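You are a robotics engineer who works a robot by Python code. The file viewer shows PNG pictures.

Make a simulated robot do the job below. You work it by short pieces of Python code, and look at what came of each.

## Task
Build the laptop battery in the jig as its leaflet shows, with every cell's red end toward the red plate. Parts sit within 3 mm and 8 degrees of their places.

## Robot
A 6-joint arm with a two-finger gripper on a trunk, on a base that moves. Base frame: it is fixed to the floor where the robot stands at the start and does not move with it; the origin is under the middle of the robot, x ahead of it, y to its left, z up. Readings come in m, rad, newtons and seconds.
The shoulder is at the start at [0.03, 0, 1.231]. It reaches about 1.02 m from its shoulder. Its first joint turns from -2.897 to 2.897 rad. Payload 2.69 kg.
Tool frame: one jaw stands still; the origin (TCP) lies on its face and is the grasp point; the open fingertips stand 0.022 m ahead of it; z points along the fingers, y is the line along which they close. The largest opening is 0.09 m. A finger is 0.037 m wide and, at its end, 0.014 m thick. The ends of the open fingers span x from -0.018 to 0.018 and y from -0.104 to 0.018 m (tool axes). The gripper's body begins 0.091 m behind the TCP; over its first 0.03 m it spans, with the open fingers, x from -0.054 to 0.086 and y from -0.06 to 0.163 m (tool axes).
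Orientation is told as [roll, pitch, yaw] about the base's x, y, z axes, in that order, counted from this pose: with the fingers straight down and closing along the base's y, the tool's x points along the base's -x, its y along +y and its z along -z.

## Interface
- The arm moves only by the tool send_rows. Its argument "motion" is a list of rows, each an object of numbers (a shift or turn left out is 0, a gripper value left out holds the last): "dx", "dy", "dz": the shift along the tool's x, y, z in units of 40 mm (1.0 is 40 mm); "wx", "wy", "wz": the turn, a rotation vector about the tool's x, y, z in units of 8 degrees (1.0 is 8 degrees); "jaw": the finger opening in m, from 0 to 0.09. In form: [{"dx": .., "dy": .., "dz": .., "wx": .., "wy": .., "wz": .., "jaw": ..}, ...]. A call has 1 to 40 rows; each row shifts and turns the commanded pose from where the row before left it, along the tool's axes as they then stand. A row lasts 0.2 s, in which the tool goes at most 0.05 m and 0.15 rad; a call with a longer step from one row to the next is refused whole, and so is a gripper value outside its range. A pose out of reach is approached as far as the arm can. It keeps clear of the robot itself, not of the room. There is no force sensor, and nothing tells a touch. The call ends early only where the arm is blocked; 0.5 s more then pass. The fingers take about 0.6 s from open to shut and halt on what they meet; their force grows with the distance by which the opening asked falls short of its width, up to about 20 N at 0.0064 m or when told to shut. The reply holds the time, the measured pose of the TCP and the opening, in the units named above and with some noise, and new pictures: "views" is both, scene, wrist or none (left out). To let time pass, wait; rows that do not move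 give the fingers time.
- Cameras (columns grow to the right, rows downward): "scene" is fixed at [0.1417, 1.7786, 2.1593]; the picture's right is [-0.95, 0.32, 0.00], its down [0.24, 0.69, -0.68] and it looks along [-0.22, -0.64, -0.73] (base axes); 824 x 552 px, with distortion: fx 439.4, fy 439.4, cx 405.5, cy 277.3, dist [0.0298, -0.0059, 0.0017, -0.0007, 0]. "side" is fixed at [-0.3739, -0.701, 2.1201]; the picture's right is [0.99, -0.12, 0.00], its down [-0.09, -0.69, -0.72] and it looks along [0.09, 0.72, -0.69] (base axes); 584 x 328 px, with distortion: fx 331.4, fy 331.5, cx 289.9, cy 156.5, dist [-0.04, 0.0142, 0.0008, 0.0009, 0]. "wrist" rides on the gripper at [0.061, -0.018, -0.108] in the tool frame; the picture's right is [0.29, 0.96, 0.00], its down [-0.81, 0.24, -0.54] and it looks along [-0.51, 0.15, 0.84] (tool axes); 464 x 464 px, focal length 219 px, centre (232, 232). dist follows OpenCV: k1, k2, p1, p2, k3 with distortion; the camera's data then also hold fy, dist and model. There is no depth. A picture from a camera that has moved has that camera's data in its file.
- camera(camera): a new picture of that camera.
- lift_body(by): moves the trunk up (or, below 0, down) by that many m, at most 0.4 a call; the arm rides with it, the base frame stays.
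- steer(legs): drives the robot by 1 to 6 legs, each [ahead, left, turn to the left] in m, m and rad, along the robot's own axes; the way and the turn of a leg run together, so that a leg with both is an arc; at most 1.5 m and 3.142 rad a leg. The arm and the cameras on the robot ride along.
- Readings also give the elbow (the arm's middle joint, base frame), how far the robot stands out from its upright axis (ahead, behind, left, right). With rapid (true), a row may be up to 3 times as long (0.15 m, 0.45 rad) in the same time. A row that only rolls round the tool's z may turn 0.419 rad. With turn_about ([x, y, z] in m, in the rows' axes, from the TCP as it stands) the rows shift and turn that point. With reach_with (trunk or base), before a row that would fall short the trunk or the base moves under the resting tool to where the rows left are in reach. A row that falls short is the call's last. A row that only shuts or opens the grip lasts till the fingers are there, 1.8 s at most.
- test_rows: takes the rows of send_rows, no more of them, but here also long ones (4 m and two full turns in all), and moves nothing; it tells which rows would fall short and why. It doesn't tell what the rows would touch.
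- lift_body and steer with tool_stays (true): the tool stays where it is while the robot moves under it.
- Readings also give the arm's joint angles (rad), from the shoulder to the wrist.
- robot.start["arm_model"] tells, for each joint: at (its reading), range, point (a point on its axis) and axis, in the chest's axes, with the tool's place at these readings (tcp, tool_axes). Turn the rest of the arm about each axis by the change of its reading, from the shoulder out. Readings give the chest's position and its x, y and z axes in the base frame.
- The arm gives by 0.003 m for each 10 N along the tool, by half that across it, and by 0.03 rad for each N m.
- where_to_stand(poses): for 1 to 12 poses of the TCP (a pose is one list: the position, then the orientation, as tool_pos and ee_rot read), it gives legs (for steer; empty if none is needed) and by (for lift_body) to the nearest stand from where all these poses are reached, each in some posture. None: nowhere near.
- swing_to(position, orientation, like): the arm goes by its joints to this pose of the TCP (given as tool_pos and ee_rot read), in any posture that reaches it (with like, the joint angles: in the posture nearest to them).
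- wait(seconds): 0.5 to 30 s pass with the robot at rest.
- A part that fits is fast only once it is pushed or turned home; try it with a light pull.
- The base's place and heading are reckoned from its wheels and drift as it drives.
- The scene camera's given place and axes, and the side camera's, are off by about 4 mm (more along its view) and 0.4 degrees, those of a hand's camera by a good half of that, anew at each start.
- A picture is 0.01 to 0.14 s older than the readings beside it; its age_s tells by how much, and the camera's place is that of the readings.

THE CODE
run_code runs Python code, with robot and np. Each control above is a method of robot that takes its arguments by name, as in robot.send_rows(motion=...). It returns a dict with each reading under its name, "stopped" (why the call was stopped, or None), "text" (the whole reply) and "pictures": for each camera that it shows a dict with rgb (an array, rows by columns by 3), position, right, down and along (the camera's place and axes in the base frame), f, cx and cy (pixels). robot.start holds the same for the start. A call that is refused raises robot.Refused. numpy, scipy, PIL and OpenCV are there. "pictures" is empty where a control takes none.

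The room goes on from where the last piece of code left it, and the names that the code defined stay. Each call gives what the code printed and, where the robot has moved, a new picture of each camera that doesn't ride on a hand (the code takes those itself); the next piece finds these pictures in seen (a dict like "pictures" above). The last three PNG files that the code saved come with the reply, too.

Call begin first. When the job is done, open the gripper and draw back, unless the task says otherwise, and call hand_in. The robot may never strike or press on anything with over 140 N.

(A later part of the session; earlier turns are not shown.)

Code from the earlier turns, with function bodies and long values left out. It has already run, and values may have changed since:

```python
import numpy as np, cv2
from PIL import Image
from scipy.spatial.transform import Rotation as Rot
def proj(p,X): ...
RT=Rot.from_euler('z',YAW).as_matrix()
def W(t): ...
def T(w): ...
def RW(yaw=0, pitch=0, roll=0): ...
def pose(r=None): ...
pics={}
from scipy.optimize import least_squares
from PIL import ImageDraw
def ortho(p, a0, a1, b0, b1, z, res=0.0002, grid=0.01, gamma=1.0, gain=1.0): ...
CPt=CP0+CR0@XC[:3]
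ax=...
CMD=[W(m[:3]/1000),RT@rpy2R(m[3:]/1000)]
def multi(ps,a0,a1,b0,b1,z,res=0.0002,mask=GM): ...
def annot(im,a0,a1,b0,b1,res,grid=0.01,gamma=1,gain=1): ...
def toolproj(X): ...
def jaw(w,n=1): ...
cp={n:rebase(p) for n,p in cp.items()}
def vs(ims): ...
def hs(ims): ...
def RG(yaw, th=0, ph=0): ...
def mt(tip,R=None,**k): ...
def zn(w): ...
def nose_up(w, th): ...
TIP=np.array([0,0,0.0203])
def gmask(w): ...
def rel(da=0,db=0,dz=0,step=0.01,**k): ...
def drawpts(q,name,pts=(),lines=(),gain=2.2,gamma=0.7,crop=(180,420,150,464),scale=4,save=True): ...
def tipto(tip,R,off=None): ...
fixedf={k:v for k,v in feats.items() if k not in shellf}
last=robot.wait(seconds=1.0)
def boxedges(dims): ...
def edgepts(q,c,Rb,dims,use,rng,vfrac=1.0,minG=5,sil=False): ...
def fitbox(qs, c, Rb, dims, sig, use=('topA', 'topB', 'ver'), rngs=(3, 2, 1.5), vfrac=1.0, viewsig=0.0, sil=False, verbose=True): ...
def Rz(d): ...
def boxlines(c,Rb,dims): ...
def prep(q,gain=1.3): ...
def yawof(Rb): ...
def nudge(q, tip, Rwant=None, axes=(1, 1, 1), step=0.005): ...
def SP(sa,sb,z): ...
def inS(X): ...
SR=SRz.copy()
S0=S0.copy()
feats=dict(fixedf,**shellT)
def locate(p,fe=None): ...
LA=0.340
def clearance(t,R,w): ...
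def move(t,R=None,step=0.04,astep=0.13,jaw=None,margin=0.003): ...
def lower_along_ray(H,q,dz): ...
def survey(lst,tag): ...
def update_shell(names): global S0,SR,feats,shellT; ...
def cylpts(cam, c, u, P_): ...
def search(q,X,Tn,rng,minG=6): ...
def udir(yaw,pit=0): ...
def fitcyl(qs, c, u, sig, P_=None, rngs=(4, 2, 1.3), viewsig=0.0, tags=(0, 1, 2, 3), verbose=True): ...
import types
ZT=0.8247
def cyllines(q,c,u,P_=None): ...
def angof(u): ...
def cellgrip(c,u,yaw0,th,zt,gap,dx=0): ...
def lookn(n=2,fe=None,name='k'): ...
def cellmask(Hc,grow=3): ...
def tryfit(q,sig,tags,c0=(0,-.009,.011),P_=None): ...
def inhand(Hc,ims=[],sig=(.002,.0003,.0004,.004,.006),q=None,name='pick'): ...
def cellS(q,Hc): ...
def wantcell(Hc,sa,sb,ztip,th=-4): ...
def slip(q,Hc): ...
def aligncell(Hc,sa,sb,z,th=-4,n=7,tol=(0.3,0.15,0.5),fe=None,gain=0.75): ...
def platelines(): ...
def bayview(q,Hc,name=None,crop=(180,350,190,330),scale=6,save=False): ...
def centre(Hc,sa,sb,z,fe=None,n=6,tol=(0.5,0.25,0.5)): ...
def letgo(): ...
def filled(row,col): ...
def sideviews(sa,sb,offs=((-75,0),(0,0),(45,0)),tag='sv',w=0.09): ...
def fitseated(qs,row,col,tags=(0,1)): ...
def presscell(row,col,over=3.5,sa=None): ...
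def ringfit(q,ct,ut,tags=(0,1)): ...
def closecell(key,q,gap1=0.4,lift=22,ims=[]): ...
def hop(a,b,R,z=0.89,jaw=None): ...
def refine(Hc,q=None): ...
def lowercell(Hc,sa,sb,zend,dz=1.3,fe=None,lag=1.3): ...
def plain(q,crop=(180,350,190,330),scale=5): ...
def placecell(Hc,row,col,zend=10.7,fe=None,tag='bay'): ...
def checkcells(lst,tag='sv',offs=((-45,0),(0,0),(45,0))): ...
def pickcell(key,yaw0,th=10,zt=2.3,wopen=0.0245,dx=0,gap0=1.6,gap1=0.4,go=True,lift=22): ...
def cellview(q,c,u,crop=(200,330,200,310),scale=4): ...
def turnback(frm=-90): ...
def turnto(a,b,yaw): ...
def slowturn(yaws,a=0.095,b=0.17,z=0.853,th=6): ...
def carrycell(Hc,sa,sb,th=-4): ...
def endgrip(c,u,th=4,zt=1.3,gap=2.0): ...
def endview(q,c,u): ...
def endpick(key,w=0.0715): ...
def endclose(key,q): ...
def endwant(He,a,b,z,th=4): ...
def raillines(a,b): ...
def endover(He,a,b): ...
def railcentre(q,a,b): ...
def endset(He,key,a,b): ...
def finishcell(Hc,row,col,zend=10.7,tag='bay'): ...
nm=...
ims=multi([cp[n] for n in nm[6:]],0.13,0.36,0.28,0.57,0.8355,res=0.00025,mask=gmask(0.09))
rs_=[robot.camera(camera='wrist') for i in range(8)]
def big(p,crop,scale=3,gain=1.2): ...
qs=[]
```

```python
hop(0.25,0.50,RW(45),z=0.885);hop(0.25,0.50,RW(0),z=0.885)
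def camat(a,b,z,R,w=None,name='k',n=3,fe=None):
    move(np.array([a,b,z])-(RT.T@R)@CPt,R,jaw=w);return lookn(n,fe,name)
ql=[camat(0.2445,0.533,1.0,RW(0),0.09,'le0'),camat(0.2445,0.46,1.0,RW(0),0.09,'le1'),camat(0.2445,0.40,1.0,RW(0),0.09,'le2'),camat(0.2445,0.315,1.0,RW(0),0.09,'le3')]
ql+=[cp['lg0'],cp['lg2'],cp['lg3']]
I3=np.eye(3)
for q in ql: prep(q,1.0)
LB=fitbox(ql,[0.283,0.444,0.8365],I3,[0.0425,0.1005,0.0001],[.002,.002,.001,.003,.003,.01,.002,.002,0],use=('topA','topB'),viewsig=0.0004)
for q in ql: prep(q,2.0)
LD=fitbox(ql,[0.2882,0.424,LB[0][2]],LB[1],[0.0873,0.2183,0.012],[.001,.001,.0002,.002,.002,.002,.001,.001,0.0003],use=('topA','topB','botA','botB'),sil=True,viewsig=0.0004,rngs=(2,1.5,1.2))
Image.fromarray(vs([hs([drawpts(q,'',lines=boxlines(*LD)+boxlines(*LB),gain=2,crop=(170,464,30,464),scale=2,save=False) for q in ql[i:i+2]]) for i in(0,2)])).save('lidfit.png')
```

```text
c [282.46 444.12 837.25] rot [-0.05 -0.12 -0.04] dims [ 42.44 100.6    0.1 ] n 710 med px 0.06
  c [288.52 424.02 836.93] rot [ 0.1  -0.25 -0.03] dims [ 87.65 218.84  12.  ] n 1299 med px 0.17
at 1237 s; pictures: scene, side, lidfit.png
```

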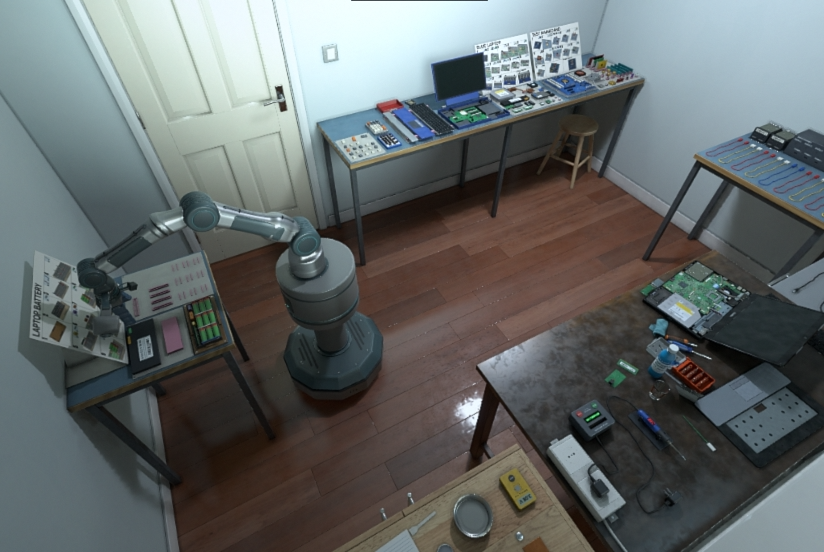

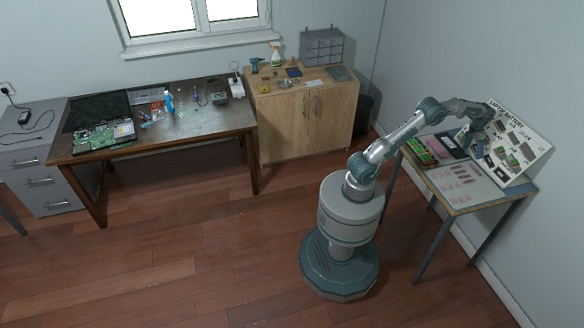

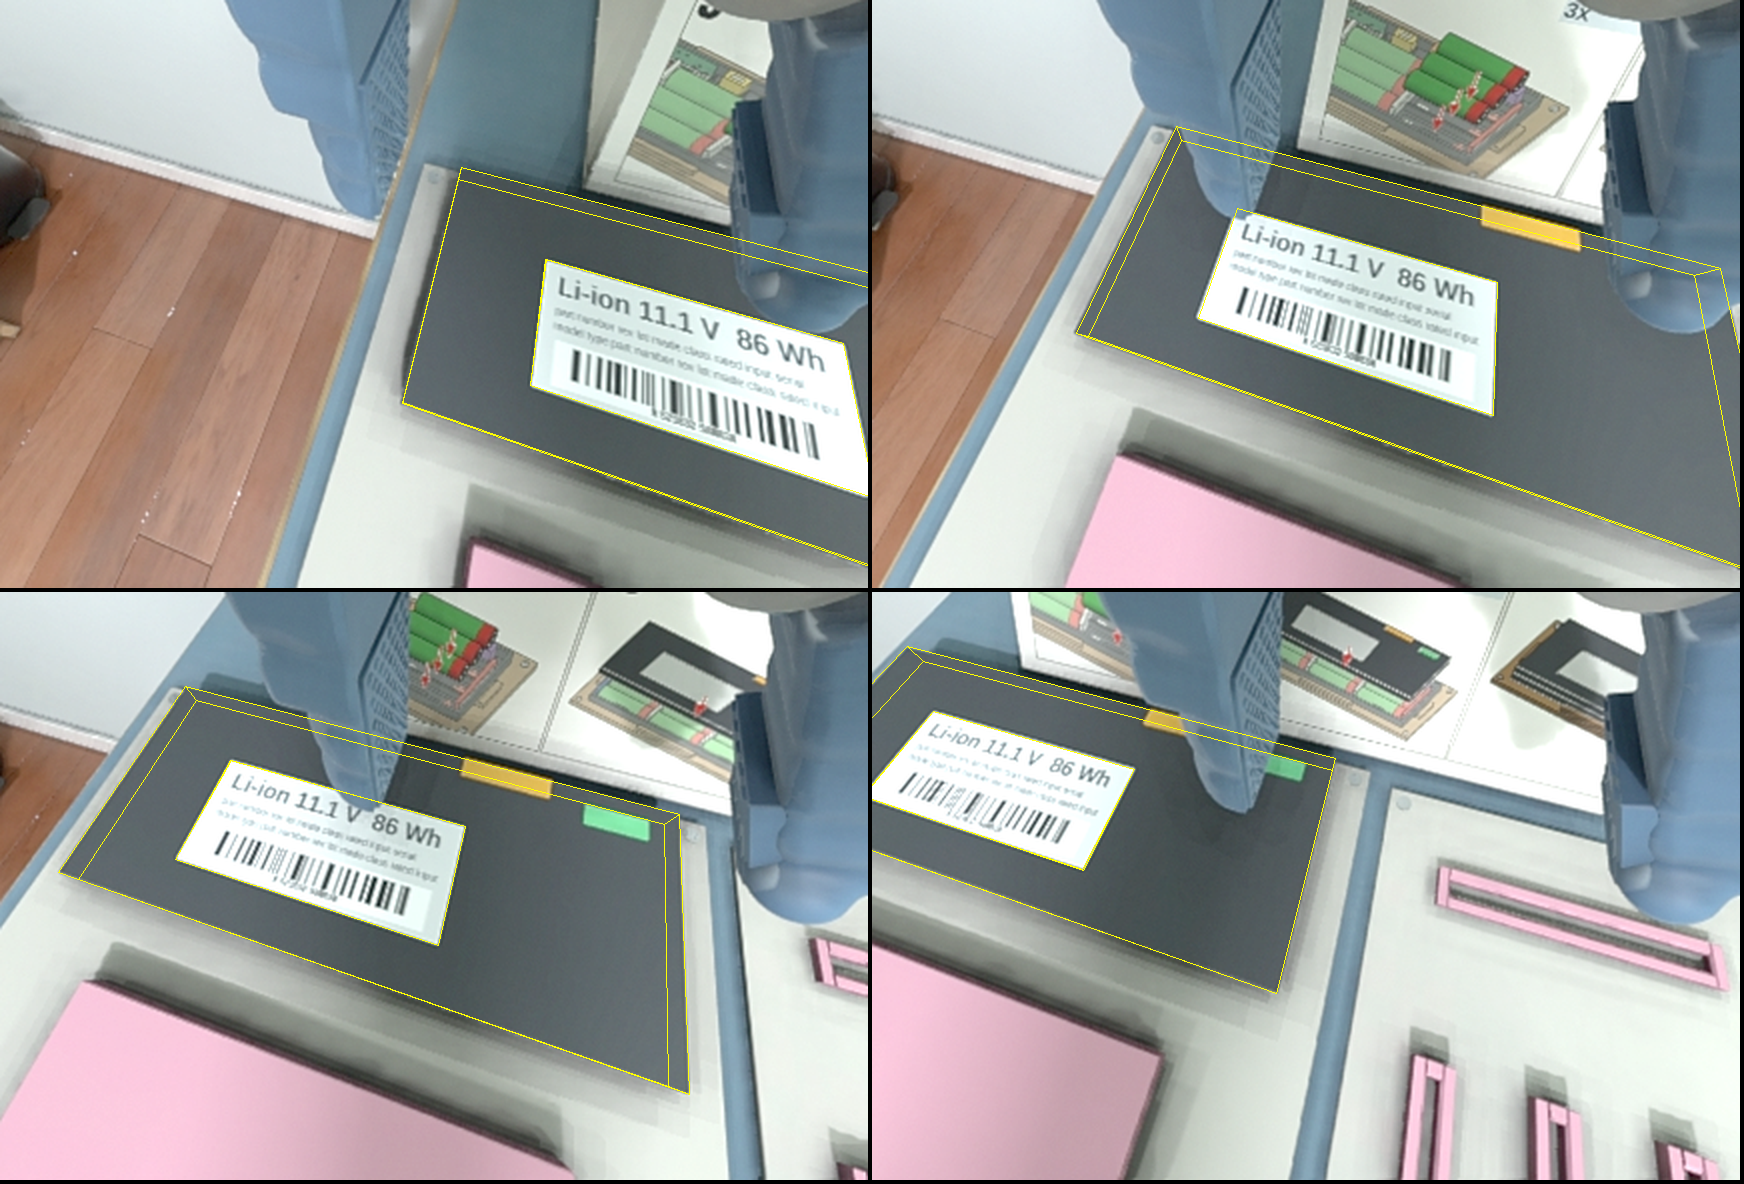

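```python
for q in ql: prep(q,1.0)
GR=fitbox(ql[2:6],[0.3219,0.3381,0.8372],LB[1],[0.009,0.025,0.0001],[.001,.001,.0001,0,0,0,.001,.001,0],use=('topA','topB'),viewsig=0.0002,rngs=(2,1.5))
OR=fitbox(ql[1:6],[0.3289,0.3816,0.8372],LB[1],[0.009,0.036,0.0001],[.001,.001,.0001,0,0,0,.001,.001,0],use=('topA','topB'),viewsig=0.0002,rngs=(2,1.5))
c0=np.array([0.28850,0.42405,0.8370]);R0=Rz(-0.04);LDIM=np.array([0.0875,0.2187,0.012])
LP={k:(np.r_[(R0.T@(v[0]-c0))[:2],0.0002],v[2]) for k,v in(('label',LB),('green',GR),('orange',OR))};LP['out']=(np.zeros(3),LDIM);print({k:(v[0]*1000).round(2) for k,v in LP.items()})
for k in('green','orange'): fixedf.pop(k,None);feats.pop(k,None)
def fitlid(qs,c,Rb,sig,parts=('label','green','orange','out'),rngs=(3,1.8,1.2),viewsig=0.0,verbose=True):
    c=np.array(c,float);sig=np.maximum(np.array(sig,float),1e-7);x=np.zeros(6+2*len(qs))
    get=lambda x:(c+x[:3]*sig[:3],Rb@Rot.from_rotvec(x[3:6]*sig[3:6]).as_matrix())
    vq=lambda x,j:dict(qs[j],position=qs[j]['position']+viewsig*np.r_[x[6+2*j:8+2*j],0])
    for q in qs:
        prep(q,1.3)
        if 'mk' not in q: q['mk']=gmask(q['width'])
    for rng in rngs:
        c_,R_=get(x);M=[]
        for j in range(len(qs)):
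            X=[];UV=[];N=[];Wt=[]
            for k in parts:
                o,d=LP[k];E=boxedges(d)
                for e,t,uv,n_,w in edgepts(vq(x,j),c_+R_@o,R_,d,('topA','topB','botA','botB') if k=='out' else('topA','topB'),rng,sil=k=='out',minG=8):
                    X.append(o+E[e][1]+t*(E[e][2]-E[e][1]));UV.append(uv);N.append(n_);Wt.append(w*(0.5 if k=='out' else 1))
            M.append((np.array(X).reshape(-1,3),np.array(UV).reshape(-1,2),np.array(N).reshape(-1,2),np.array(Wt)))
        def f(x):
            c_,R_=get(x);return np.concatenate([((proj(vq(x,j),W(X@R_.T+c_))-UV)*N).sum(1)*Wt/0.4 for j,(X,UV,N,Wt) in enumerate(M) if len(X)]+[x])
        r=least_squares(f,x,loss='soft_l1');x=r.x
    c_,R_=get(x);n=sum(len(m[0]) for m in M)
    if verbose: print('  lid',(c_*1000).round(2),'rot',Rot.from_matrix(R_).as_euler('xyz',degrees=True).round(2),'n',n,'med px',round(np.median(np.abs(r.fun[:n]))*0.4,2))
    return c_,R_
def lidlines(c,Rb): return sum([boxlines(c+Rb@o,Rb,d) for o,d in LP.values()],[])
LID=(c0,R0)
hop(0.27,0.40,RW(45),z=0.885,jaw=0.015);hop(0.29,0.42,RW(90),z=0.875)
mt([0.292,0.424,0.847],RW(90),step=0.01);q=lookn(2,fe={});LID=fitlid([q],*LID,[.002,.002,0,0,0,.01]);print(q['tip'])
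nudge(q,[LID[0][0]+0.004,LID[0][1],0.839]);rel(dz=-4,step=0.002)
q=lookn(2,fe={});L1=fitlid([q],*LID,[.002,.002,0,0,0,.01]);print('tip',(q['tip']*1000).round(1),'tip-lid',((q['tip']-L1[0])*1000).round(2))
for i in range(3):
    rel(-2,0,0,step=0.002);q=lookn(2,fe={});L1=fitlid([q],L1[0]+[-0.0015,0,0],L1[1],[.002,.002,0,0,0,.01]);print('tip',(q['tip']*1000).round(1),'tip-lid',((q['tip']-L1[0])*1000).round(2))
_=drawpts(q,'drag',lines=lidlines(*L1),gain=1.8,crop=(150,464,100,464),scale=3)
```

```text
c [321.92 338.15 837.2 ] rot [-0.05 -0.12 -0.04] dims [ 8.22 24.2   0.1 ] n 112 med px 0.07
  c [328.48 382.14 837.2 ] rot [-0.05 -0.12 -0.04] dims [ 8.4  36.28  0.1 ] n 174 med px 0.06
{'label': array([-6.05, 20.06,  0.2 ]), 'green': array([ 33.48, -85.88,   0.2 ]), 'orange': array([ 40.01, -41.89,   0.2 ]), 'out': array([0., 0., 0.])}
Traceback (most recent call last):
  File "code133", line 32, in <module>
    hop(0.27,0.40,RW(45),z=0.885,jaw=0.015);hop(0.29,0.42,RW(90),z=0.875)
    ~~~^^^^^^^^^^^^^^^^^^^^^^^^^^^^^^^^^^^^
  File "code99", line 20, in hop
    mt([a,b,z],R,step=0.035,jaw=jaw)
    ~~^^^^^^^^^^^^^^^^^^^^^^^^^^^^^^
  File "code28", line 14, in mt
    return move(tipto(tip,R),R,**k)
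  File "code62", line 24, in move
    if dl<margin or dt<0: raise RuntimeError('path too near: leaflet %.3f table %.3f at %.2f'%(dl,dt,f_))
                          ^^^^^^^^^^^^^^^^^^^^^^^^^^^^^^^^^^^^^^^^^^^^^^^^^^^^^^^^^^^^^^^^^^^^^^^^^^^^^^^
RuntimeError: path too near: leaflet -0.013 table 0.021 at 0.25
at 1238 s; pictures: scene, side
```

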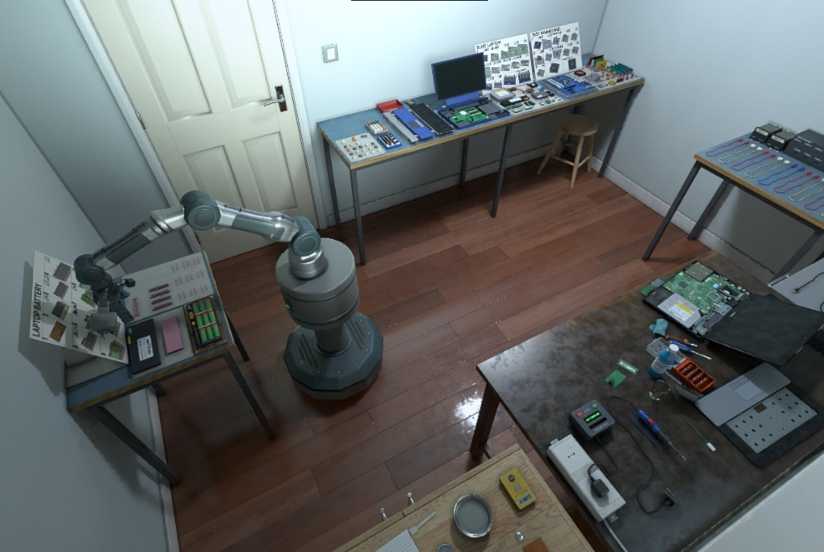

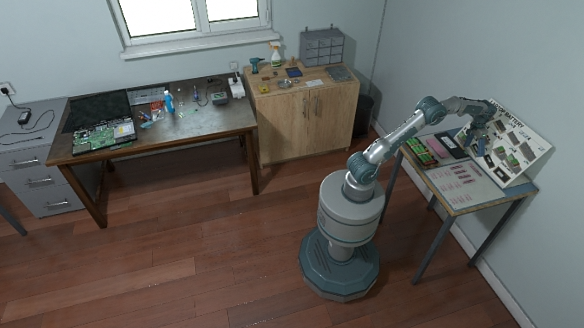

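```python
jaw(0.015,2)
hop(0.27,0.40,RW(45),z=0.885);hop(0.29,0.42,RW(90),z=0.875)
mt([0.292,0.424,0.847],RW(90),step=0.01);q=lookn(2,fe={});LID=fitlid([q],*LID,[.002,.002,0,0,0,.01]);print(q['tip'])
nudge(q,[LID[0][0]+0.004,LID[0][1],0.839]);rel(dz=-4,step=0.002)
q=lookn(2,fe={});L1=fitlid([q],*LID,[.002,.002,0,0,0,.01]);print('tip',(q['tip']*1000).round(1),'tip-lid',((q['tip']-L1[0])*1000).round(2))
for i in range(3):
    rel(-2,0,0,step=0.002);q=lookn(2,fe={});L1=fitlid([q],L1[0]+[-0.0015,0,0],L1[1],[.002,.002,0,0,0,.01]);print('tip',(q['tip']*1000).round(1),'tip-lid',((q['tip']-L1[0])*1000).round(2))
_=drawpts(q,'drag',lines=lidlines(*L1),gain=1.8,crop=(150,464,100,464),scale=3)
```

```text
Traceback (most recent call last):
  File "code134", line 3, in <module>
    hop(0.27,0.40,RW(45),z=0.885);hop(0.29,0.42,RW(90),z=0.875)
    ~~~^^^^^^^^^^^^^^^^^^^^^^^^^^
  File "code99", line 20, in hop
    mt([a,b,z],R,step=0.035,jaw=jaw)
    ~~^^^^^^^^^^^^^^^^^^^^^^^^^^^^^^
  File "code28", line 14, in mt
    return move(tipto(tip,R),R,**k)
  File "code62", line 24, in move
    if dl<margin or dt<0: raise RuntimeError('path too near: leaflet %.3f table %.3f at %.2f'%(dl,dt,f_))
                          ^^^^^^^^^^^^^^^^^^^^^^^^^^^^^^^^^^^^^^^^^^^^^^^^^^^^^^^^^^^^^^^^^^^^^^^^^^^^^^^
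RuntimeError: path too near: leaflet -0.013 table 0.021 at 0.25
at 1239 s; pictures: scene, side
```

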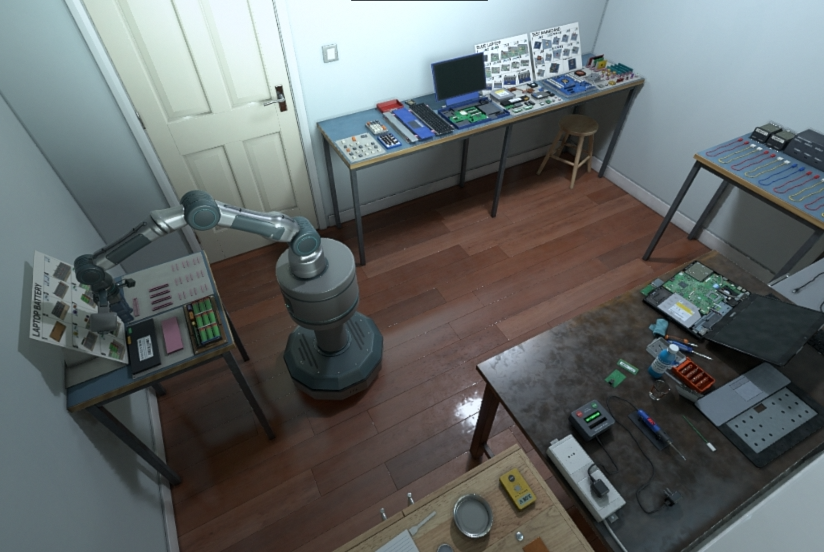

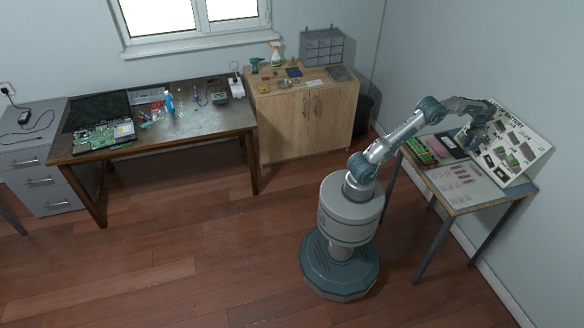

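```python
import dis
def gl(code):
    s={i.argval for i in dis.get_instructions(code) if i.opname=='LOAD_GLOBAL'}
    for c_ in code.co_consts:
        if isinstance(c_,types.CodeType): s|=gl(c_)
    return s
use={}
for k_,v_ in list(globals().items()):
    if isinstance(v_,types.FunctionType) and v_.__globals__ is globals():
        for g_ in gl(v_.__code__):
            if g_ in globals() and not isinstance(globals()[g_],(types.FunctionType,types.ModuleType,type)): use.setdefault(g_,[]).append(k_)
print({k_:v_[:4] for k_,v_ in use.items()})
print(last['tool_pos'],last['ee_rot'],CMD)
```

```text
{'R0': ['rpy2R', 'R2rpy'], 'OT': ['W', 'T', 'shiftframe', 'rebase'], 'RT': ['W', 'T', 'RW', 'st'], 'last': ['pose', 'send', 'st', 'move'], 'robot': ['send', 'snap', 'prof', 'face'], 'CMD': ['send', 'move', 'snap', 'cur'], 'pics': ['snap', 'F', 'getobs', 'BA'], 'am': ['fk'], 'L0': ['leafpose'], 'Lu': ['leafpose'], 'CAM': ['leafpose', 'camabove'], 'Lv': ['leafpose'], 'Ln': ['leafpose'], 'EA': ['ortho', 'detect', 'multi', 'cellgrip'], 'EB': ['ortho', 'detect', 'multi', 'gpose'], 'XC': ['pnp', 'rep', 'toolproj', 'note_res'], 'CPt': ['toolfromcam', 'toolproj', 'locate', 'camat'], 'CRt': ['toolfromcam', 'toolproj'], 'feats': ['rep', 'fitframe', 'locate', 'update_shell'], 'sc': ['face'], 'YAW': ['shiftframe'], 'resid': ['note_res', 'recenter'], 'oldOT': ['rebase'], 'oldRT': ['rebase'], 'cp': ['focus', 'look', 'refit', 'fine'], 'TIP': ['tipto', 'tipnow', 'locate', 'relpose'], 'EZ': ['vert', 'gpose', 'fitcyl'], 'FM': ['gmask', '_gm'], 'SF': ['locate', 'rigid', 'update_shell'], 'EXTRA': ['locate', 'release', 'pickplate', 'pick'], 'MARKS': ['locate', 'update_shell', 'filled'], 'R': ['rs'], 'shellf': ['rs'], 'res': ['ia', 'ib'], 'SR': ['SP', 'inS', 'press', 'detect2'], 'S0': ['SP', 'inS',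 'detect2', 'update_shell'], 'PL': ['pickplate'], 'shellT': ['putplate', 'shot', 'update_shell'], 'OCC': ['visibleS', 'filled'], 'ims': ['shot'], 'LA': ['clearance'], 'fixedf': ['update_shell'], 'CELL': ['fitcyl', 'cyllines', 'pickcell', 'endpick'], 'ZC': ['cellgrip', 'pickcell', 'closecell', 'endpick'], 'ZT': ['cellgrip', 'pickcell', 'endgrip', 'endpick'], 'RC': ['cellgrip', 'closecell', 'cellmask'], 'CC': ['pickcell', 'closecell', 'endpick', 'endclose'], 'BAY': ['fitseated', 'filled', 'presscell', 'placecell'], 'GRP': ['fitseated', 'filled', 'presscell', 'placecell'], 'Hc': ['turnback', 'slowturn'], 'LP': ['fitlid', 'lidlines']}
[0.7711, 0.5288, 0.9083] [0.001, 0.004, 0.154] [array([0.771 , 0.5287, 0.9053]), array([[-0.9874, -0.1582,  0.    ],
       [-0.1582,  0.9874, -0.    ],
       [ 0.    ,  0.    , -1.    ]])]
at 1239 s; pictures: none, as the robot has not moved
```

```python
R0=np.diag([-1.,1,-1])
assert np.abs(RW(0)-CMD[1]).max()<0.01 and np.abs(pose()[1]-CMD[1]).max()<0.02
print('CMD vs reading',((pose()[0]-CMD[0])*1000).round(1))
hop(0.27,0.40,RW(45),z=0.885);hop(0.29,0.42,RW(90),z=0.875)
mt([0.292,0.424,0.847],RW(90),step=0.01);q=lookn(2,fe={});LID=fitlid([q],*LID,[.002,.002,0,0,0,.01]);print(q['tip'])
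nudge(q,[LID[0][0]+0.004,LID[0][1],0.839]);rel(dz=-4,step=0.002)
q=lookn(2,fe={});L1=fitlid([q],*LID,[.002,.002,0,0,0,.01]);print('tip',(q['tip']*1000).round(1),'tip-lid',((q['tip']-L1[0])*1000).round(2))
for i in range(3):
    rel(-2,0,0,step=0.002);q=lookn(2,fe={});L1=fitlid([q],L1[0]+[-0.0015,0,0],L1[1],[.002,.002,0,0,0,.01]);print('tip',(q['tip']*1000).round(1),'tip-lid',((q['tip']-L1[0])*1000).round(2))
_=drawpts(q,'drag',lines=lidlines(*L1),gain=1.8,crop=(150,464,100,464),scale=3)
```

```text
CMD vs reading [0.1 0.1 3. ]
  lid [289.09 424.29 837.  ] rot [-0. -0. -0.] n 313 med px 0.14
[0.2931 0.4233 0.8507]
  lid [288.65 424.74 837.  ] rot [-0.   -0.   -0.09] n 302 med px 0.31
tip [292.3 425.  836.3] tip-lid [ 3.65  0.22 -0.74]
  lid [288.72 423.83 837.  ] rot [-0.   -0.   -0.02] n 301 med px 0.28
tip [291.9 424.  836.4] tip-lid [ 3.21  0.12 -0.57]
  lid [285.76 423.88 837.  ] rot [-0. -0. -0.] n 302 med px 0.3
tip [288.4 424.  836.2] tip-lid [ 2.66  0.16 -0.83]
  lid [284.18 423.7  837.  ] rot [-0.   -0.   -0.03] n 300 med px 0.26
tip [286.5 423.8 836.5] tip-lid [ 2.3   0.11 -0.5 ]
at 1248 s; pictures: scene, side, drag.png
```

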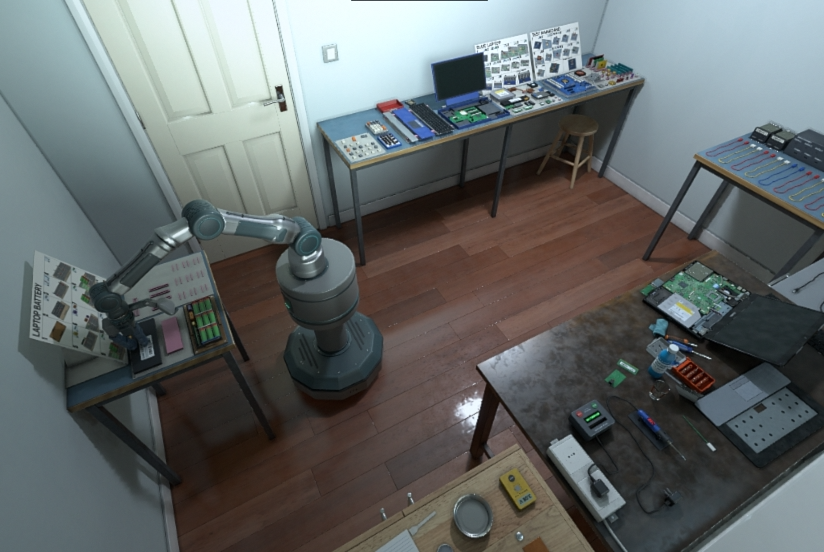

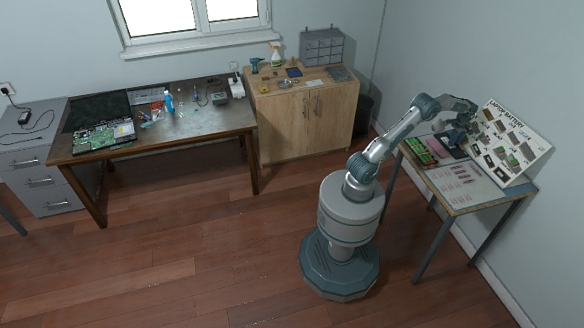

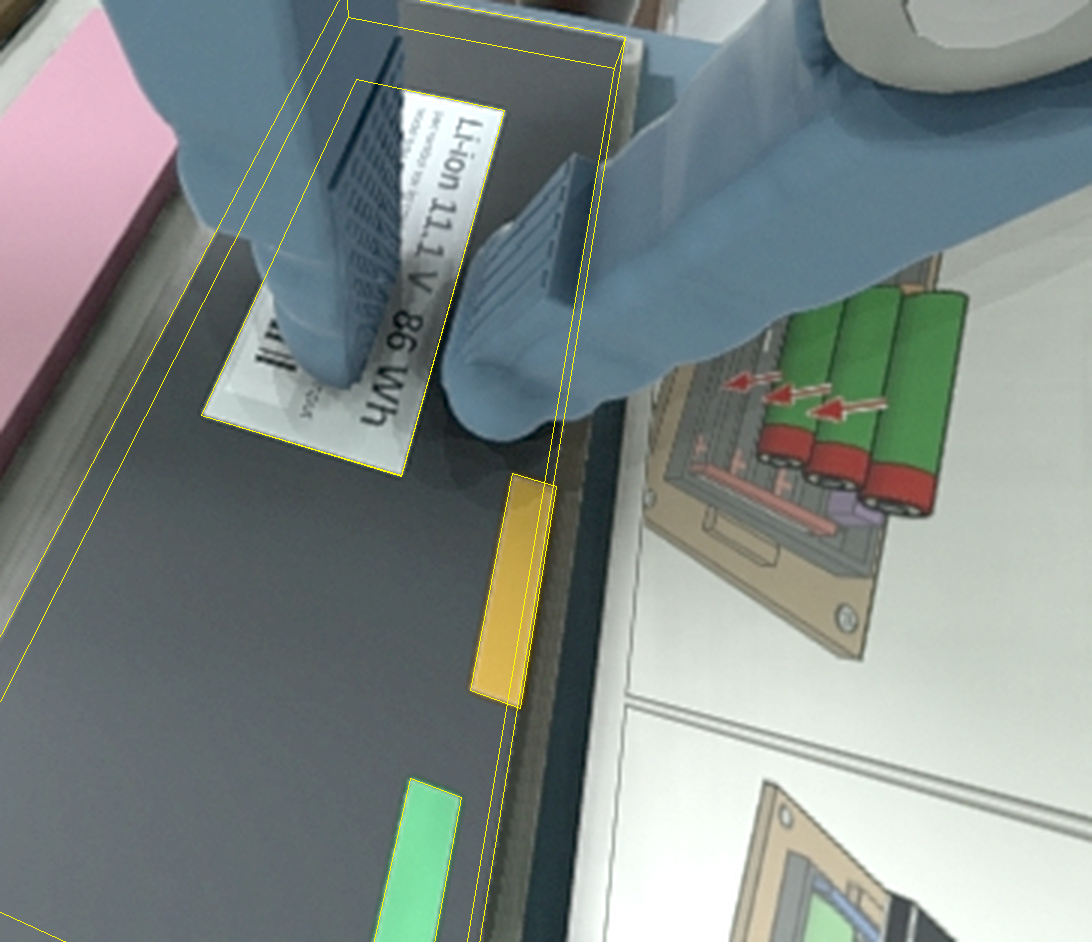

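```python
rel(-1.7,0,0,step=0.002);rel(dz=5,step=0.002);rel(dz=20,step=0.01)
qs=[lookn(2,fe={})]
mt([0.245,0.375,0.865],RG(90,5),step=0.02);qs.append(lookn(2,fe={}))
mt([0.225,0.40,0.865],RG(90,5),step=0.02);qs.append(lookn(2,fe={}))
LID=fitlid(qs,L1[0]+[-0.0014,0,0],L1[1],[.002,.002,.0005,0,0,.01],viewsig=0.0004)
for q in qs: prep(q,1.0)
RS=fitbox(qs[1:],[0.192,0.424,0.835],I3,[0.052,0.159,0.010],[.001,.001,.001,0,0,.005,.001,.001,0],use=('topA','topB'),viewsig=0.0003)
for th in(8,9,10,11):
    print(th,'nose up open',round(nose_up(90,th),1),'closed',round(nose_up(86.3,th),1),'opening at nose level',round(96.5*np.cos(np.radians(th))+(22-zn(90))*np.sin(np.radians(th))-6.5,1))
    tip=np.array([LID[0][0]-0.04375-0.0022,0.369,ZT+0.002]);R=RG(90,th);print('   leaflet clearance',np.round(clearance(tipto(tip,R),R,0.09),4))
```

```text
lid [283.55 424.78 837.07] rot [-0.   -0.   -0.01] n 779 med px 0.12
  c [192.78 424.22 834.62] rot [0.   0.   0.07] dims [ 51.82 159.11  10.  ] n 208 med px 0.07
8 nose up open 10.4 closed 8.7 opening at nose level 92.4
   leaflet clearance [-0.0044  0.0683]
9 nose up open 8.6 closed 7.1 opening at nose level 92.6
   leaflet clearance [-0.0057  0.0669]
10 nose up open 6.9 closed 5.4 opening at nose level 92.7
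   leaflet clearance [-0.007   0.0655]
11 nose up open 5.2 closed 3.8 opening at nose level 92.8
   leaflet clearance [-0.0083  0.0641]
at 1253 s; pictures: scene, side
```

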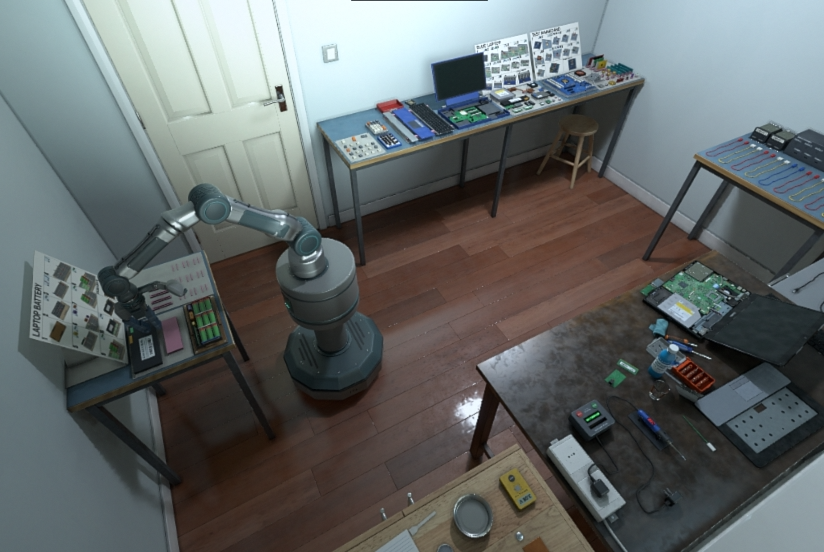

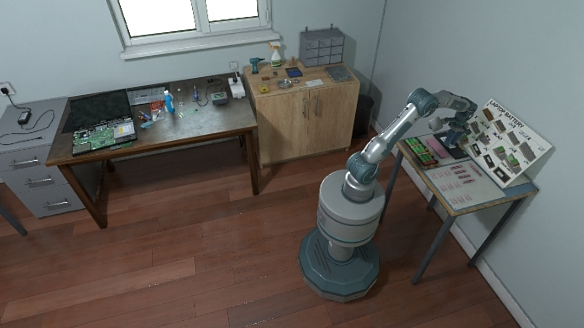

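```python
def jawprof(p,w,x=18,res=0.12):
    ang=np.arcsin((42-w)/92);c_,s_=np.cos(ang),np.sin(ang)
    Y,Z=np.meshgrid(np.arange(15,-35,-res),np.arange(30,105,res));P_=np.stack([x+0*Y,-48.5+c_*Y+s_*Z,-80.5-s_*Y+c_*Z],-1)/1000
    uv=toolproj(P_.reshape(-1,3)).reshape(*Y.shape,2)-0.5
    im=cv2.remap(p['rgb'],uv[...,0].astype(np.float32),uv[...,1].astype(np.float32),cv2.INTER_CUBIC);im=Image.fromarray((np.clip(im/255*1.5,0,1)**.8*255).astype(np.uint8));d=ImageDraw.Draw(im)
    for y in range(15,-36,-5):
        d.text(((15-y)/res-5,2),str(y),fill=(255,255,0))
        for z in range(30,106,5): d.point([((15-y)/res+i,(z-30)/res+j) for i in(-1,0,1) for j in(-1,0,1)],fill=(255,0,0));d.text((2,(z-30)/res-5),str(z),fill=(255,255,0))
    return np.array(im)
Image.fromarray(hs([jawprof(cp['lg3'],cp['lg3']['width']*1000),jawprof(cp['g0'],cp['g0']['width']*1000),jawprof(pics['prof40'],40),jawprof(pics['prof0'],0.5)])).save('jawp.png')
```

```text
at 1253 s; pictures: jawp.png
```

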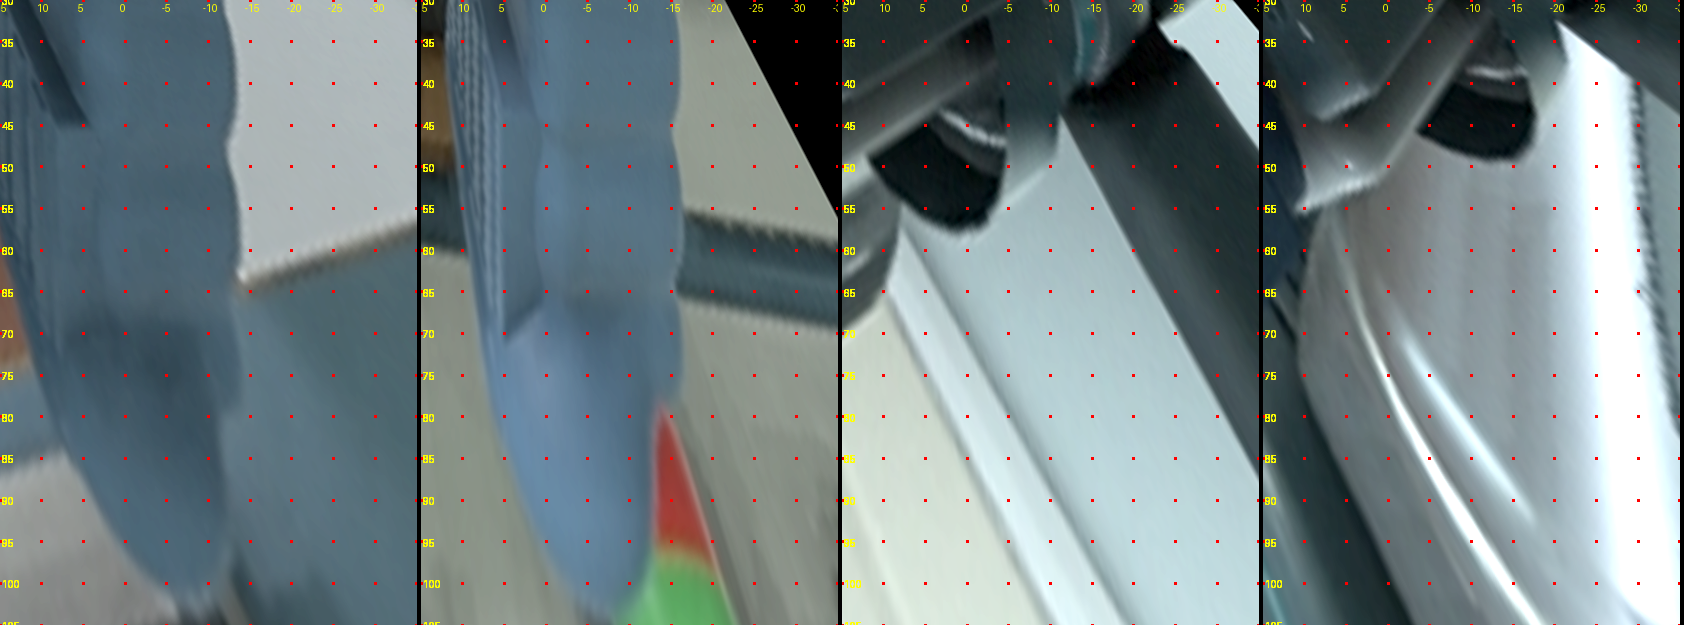

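```python
def gpts(w):
    ang=np.arcsin((42-w*1000)/92);c,s_=np.cos(ang),np.sin(ang)
    P_=[[x,y,z] for x in(-19,19) for y,z in((0,22),(10,22),(19,14),(19,-90))]
    P_+=[[x,-48.5+c*y+s_*z,-80.5-s_*y+c*z] for x in(-23,23) for y,z in((6.5,92),(0,98.7),(-6,96),(-17,79),(-24,0))]
    P_+=[[x,y,z] for x in(-54,54) for y in(-62,22) for z in(-91,-150)]+[[88,y,z] for y in(-42,8) for z in(-91,-135)]+[[x,y,z] for x in(-45,45) for y in(95,180) for z in(-91,-190)]
    return np.array(P_)/1000
LA=0.3435
def lidgrip(c,Rb,off,gap,th=10,zt=2.0):
    yaw=90+yawof(Rb);depth=0.012-zt/1000;tip=c+Rb@[-(0.04375+depth*np.tan(np.radians(th))+gap/1000),off/1000,-depth];return tip,RG(yaw,th)
tip,R=lidgrip(*LID,-55,1.0);print(np.round(clearance(tipto(tip,R),R,0.09),4))
for off in(-45,-55,-62):
    for zb in(22,10):
        c=SP(0,0,zb+12);tip,R=lidgrip(c,SR,off,0);tR=RT.T@R;tp=tip-tR@TIP
        X=np.array([fixedf['j2'][1],fixedf['j3'][1],SP(43.6,-109.3,10),SP(-43.6,-109.3,10),SP(43.6,-109.3,zb+12),SP(-43.6,-109.3,zb+12)])
        print(off,zb,'cam',inS(tp+tR@CPt).round(0),(464-toolproj((X-tp)@tR)).round(0).tolist())
```

```text
[0.0034 0.0659]
-45 22 cam [  -2. -105.  150.] [[383.0, 463.0], [192.0, 386.0], [379.0, 436.0], [201.0, 370.0], [404.0, 448.0], [187.0, 367.0]]
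-45 10 cam [  -2. -105.  138.] [[394.0, 471.0], [185.0, 386.0], [390.0, 441.0], [195.0, 368.0], [404.0, 448.0], [187.0, 367.0]]
-55 22 cam [  -2. -115.  150.] [[381.0, 435.0], [199.0, 367.0], [377.0, 408.0], [208.0, 351.0], [401.0, 413.0], [195.0, 344.0]]
-55 10 cam [  -2. -115.  138.] [[392.0, 440.0], [192.0, 366.0], [388.0, 411.0], [202.0, 348.0], [401.0, 413.0], [195.0, 344.0]]
-62 22 cam [  -2. -122.  150.] [[381.0, 417.0], [203.0, 355.0], [377.0, 391.0], [212.0, 338.0], [399.0, 391.0], [200.0, 329.0]]
-62 10 cam [  -2. -122.  138.] [[391.0, 420.0], [197.0, 352.0], [387.0, 391.0], [206.0, 334.0], [399.0, 391.0], [200.0, 329.0]]
at 1253 s; pictures: none, as the robot has not moved
```

```python
hop(0.12,0.40,RW(90),z=0.885);jaw(0.09,2)
qr=[camat(a,b,1.0,RW(90),0.09,'er%d'%i) for i,(a,b) in enumerate([(0.079,0.305),(0.036,0.315),(0.10,0.29)])]
hop(0.10,0.44,RW(0),z=0.885);hop(0.10,0.47,RW(-90),z=0.885)
qe=[camat(a,b,1.0,RW(-90),0.09,'el%d'%i) for i,(a,b) in enumerate([(0.079,0.543),(0.036,0.535),(0.11,0.555)])]
print([q['nf'] for q in qr+qe])
for q in qr+qe: prep(q,1.3)
pr_=fitbox(qr,SP(-9,-104.86,18.7),SR,[0.063,0.0038,0.018],[.001,.001,.0005,0,0,.005,.001,.0003,0],use=('topA','topB'),rngs=(2,1.3),viewsig=0.00005);print('red',inS(pr_[0]).round(2))
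pb_=fitbox(qe,SP(-9,104.64,18.7),SR,[0.063,0.0038,0.018],[.001,.001,.0005,0,0,.005,.001,.0003,0],use=('topA','topB'),rngs=(2,1.3),viewsig=0.00005);print('blue',inS(pb_[0]).round(2))
for q in qr+qe: prep(q,2.5)
for nm_,qq in(('right',qr),('left',qe),('both',qr+qe)):
    sh=fitbox(qq,SP(0,0,10.1),SR,[0.0873,0.2186,0.0125],[.001,.001,0,0,0,.004,.0004,.0004*(nm_=='both'),0],use=('topA','topB','botA','botB'),sil=True,rngs=(2,1.3),viewsig=0.00005);print(nm_,inS(sh[0]).round(2))
Image.fromarray(hs([drawpts(q,'',lines=boxlines(*sh)[:0]+[L for L,e in zip(boxlines(*sh),boxedges(sh[2])) if e[0][:3]=='top']+[L for L,e in zip(boxlines(*p_),boxedges(p_[2])) if e[0][:3]=='top'],gain=2,crop=(270,440,170,370),scale=4,save=False) for q,p_ in((qr[0],pr_),(qe[0],pb_))])).save('ends.png')
```

```text
[4, 3, 3, 3, 3, 3]
  c [ 69.55 318.59 850.66] rot [0.   0.   0.38] dims [62.71  4.07 18.  ] n 198 med px 0.26
red [  -9.34 -105.69   18.51]
  c [ 70.73 529.38 850.69] rot [0.   0.   0.43] dims [62.93  4.28 18.  ] n 197 med px 0.2
blue [ -8.39 105.11  18.54]
  c [ 79.35 423.78 842.25] rot [ 0.    0.   -0.12] dims [ 87.2 218.6  12.5] n 684 med px 0.27
right [ 0.35 -0.48 10.1 ]
  c [ 79.11 424.54 842.25] rot [-0.    0.    0.02] dims [ 87.26 218.6   12.5 ] n 682 med px 0.24
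left [ 0.1   0.28 10.1 ]
  c [ 79.2  424.18 842.25] rot [ 0.    0.   -0.04] dims [ 87.26 220.24  12.5 ] n 1393 med px 0.3
both [ 0.2  -0.08 10.1 ]
at 1269 s; pictures: scene, side, ends.png
```

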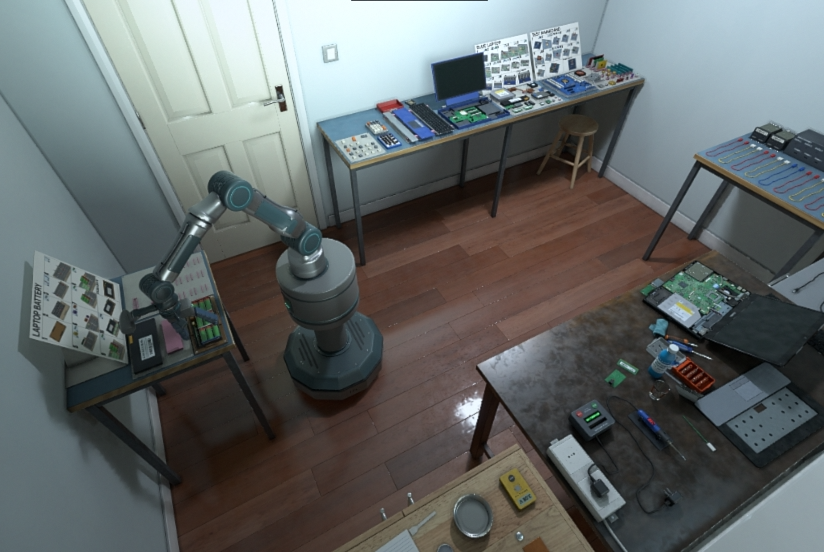

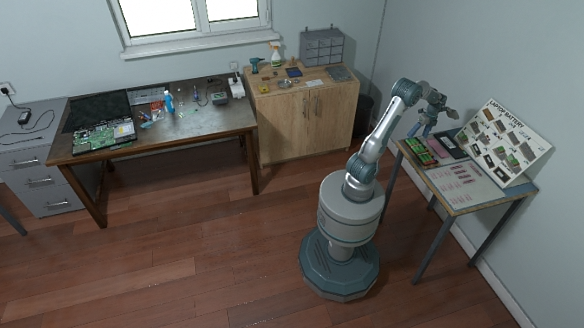

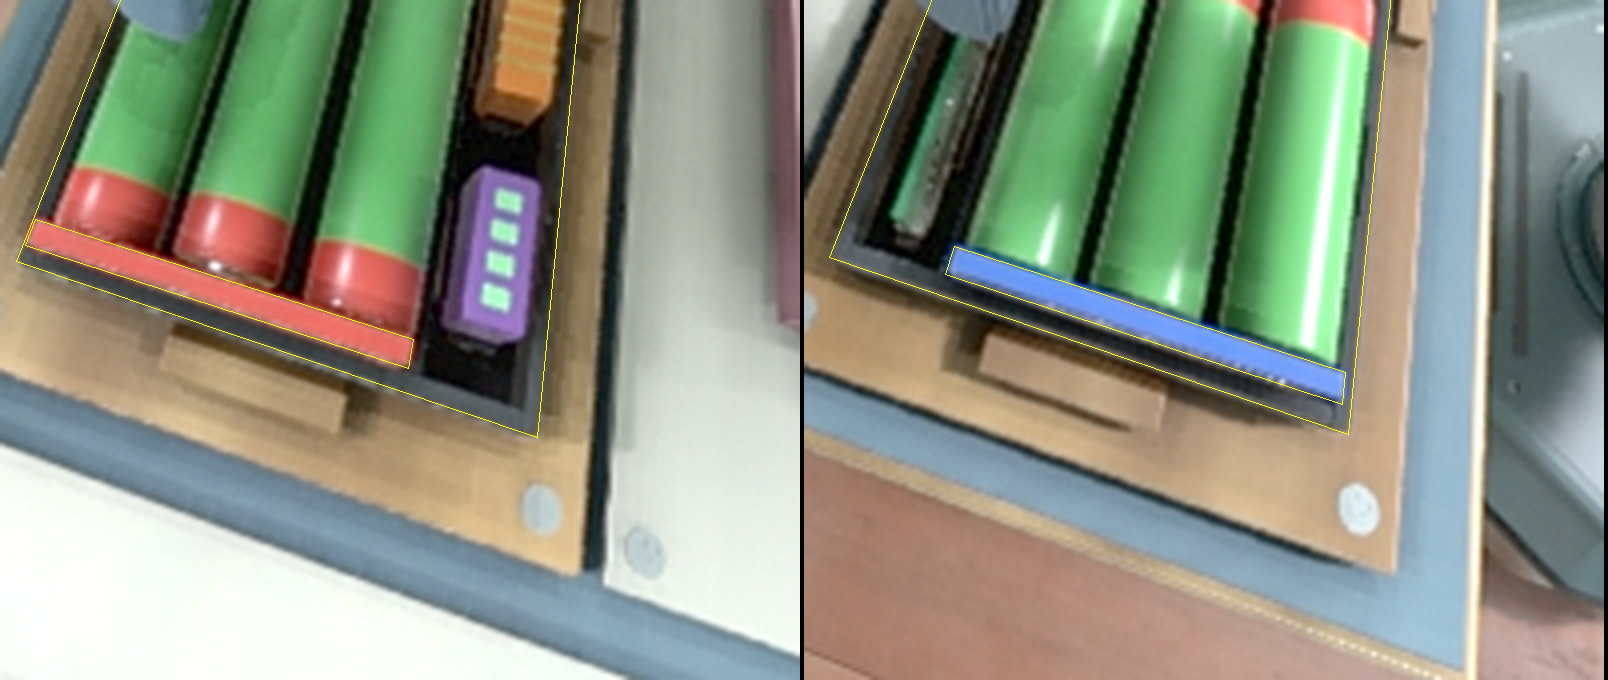

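```python
import matplotlib
matplotlib.use('Agg')
import matplotlib.pyplot as plt
def sprof(q,z,sa_rng,sb_rng,along='b',res=0.05):
    A,B=np.meshgrid(np.arange(*sa_rng,res if along=='a' else .3),np.arange(*sb_rng,res if along=='b' else .3),indexing='ij')
    uv=proj(q,W(S0+np.stack([A,B,z+0*A],-1)@SR.T/1000))-0.5
    im=cv2.remap(q['rgb'].astype(np.float32),uv[...,0].astype(np.float32),uv[...,1].astype(np.float32),cv2.INTER_CUBIC)
    return (B[0],im.mean(0)) if along=='b' else (A[:,0],im.mean(1))
fig,ax=plt.subplots(4,2,figsize=(16,13))
for j,(qq,s_) in enumerate(((qr,-1),(qe,1))):
    for i,(q,z,rng) in enumerate(((qq[1],18.5,(-21.5,-18)),(qq[1],18.5,(0.5,4)),(qq[0],18.5,(0.5,4)),(qq[1],10.1,(-40,-22)))):
        x_,p_=sprof(q,z,rng,(-114,-99) if s_<0 else(99,114))
        for k_,col in enumerate('rgb'): ax[i,j].plot(x_,p_[:,k_],col)
        ax[i,j].set_title('cam %s z %.1f sa %s'%(inS(T(q['position'])).round(0),z,rng));ax[i,j].grid();ax[i,j].set_xticks(np.arange(round(x_[0]),round(x_[-1])+1))
plt.tight_layout();plt.savefig('prof.png',dpi=90)
```

```text
Traceback (most recent call last):
  File "code141", line 2, in <module>
    import matplotlib
ModuleNotFoundError: No module named 'matplotlib'
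at 1269 s; pictures: none, as the robot has not moved
```

```python
def sprof(q,z,sa_rng,sb_rng,along='b',res=0.05):
    A,B=np.meshgrid(np.arange(*sa_rng,res if along=='a' else .3),np.arange(*sb_rng,res if along=='b' else .3),indexing='ij')
    uv=proj(q,W(S0+np.stack([A,B,z+0*A],-1)@SR.T/1000))-0.5
    im=cv2.remap(q['rgb'].astype(np.float32),uv[...,0].astype(np.float32),uv[...,1].astype(np.float32),cv2.INTER_CUBIC)
    return (B[0],im.mean(0)) if along=='b' else (A[:,0],im.mean(1))
def plot(x_,p_,title,w=800,h=230):
    im=Image.new('RGB',(w,h),'white');d=ImageDraw.Draw(im);fx=lambda x:(x-x_[0])/(x_[-1]-x_[0])*(w-1);m=p_.max()*1.1
    for x in np.arange(np.ceil(x_[0]),x_[-1]): d.line([(fx(x),0),(fx(x),h)],fill=(210,210,210));d.text((fx(x)-10,h-12),'%d'%x,fill='black')
    for k_,col in enumerate(('red','green','blue')): d.line([(fx(x),h-14-(h-14)*v/m) for x,v in zip(x_,p_[:,k_])],fill=col)
    d.text((4,2),title,fill='black');return np.array(im)
cols=[]
for qq,s_ in((qr,-1),(qe,1)):
    cols.append(vs([plot(*sprof(q,z,rng,(-114,-99) if s_<0 else(99,114)),'cam %s z %.1f sa %s'%(inS(T(q['position'])).round(0),z,rng)) for q,z,rng in((qq[1],18.5,(-21.5,-18)),(qq[1],18.5,(0.5,4)),(qq[0],18.5,(0.5,4)),(qq[1],10.1,(-40,-22)),(qq[1],10.1,(27,39)))]))
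Image.fromarray(hs(cols)).save('prof.png')
```

```text
at 1269 s; pictures: prof.png
```

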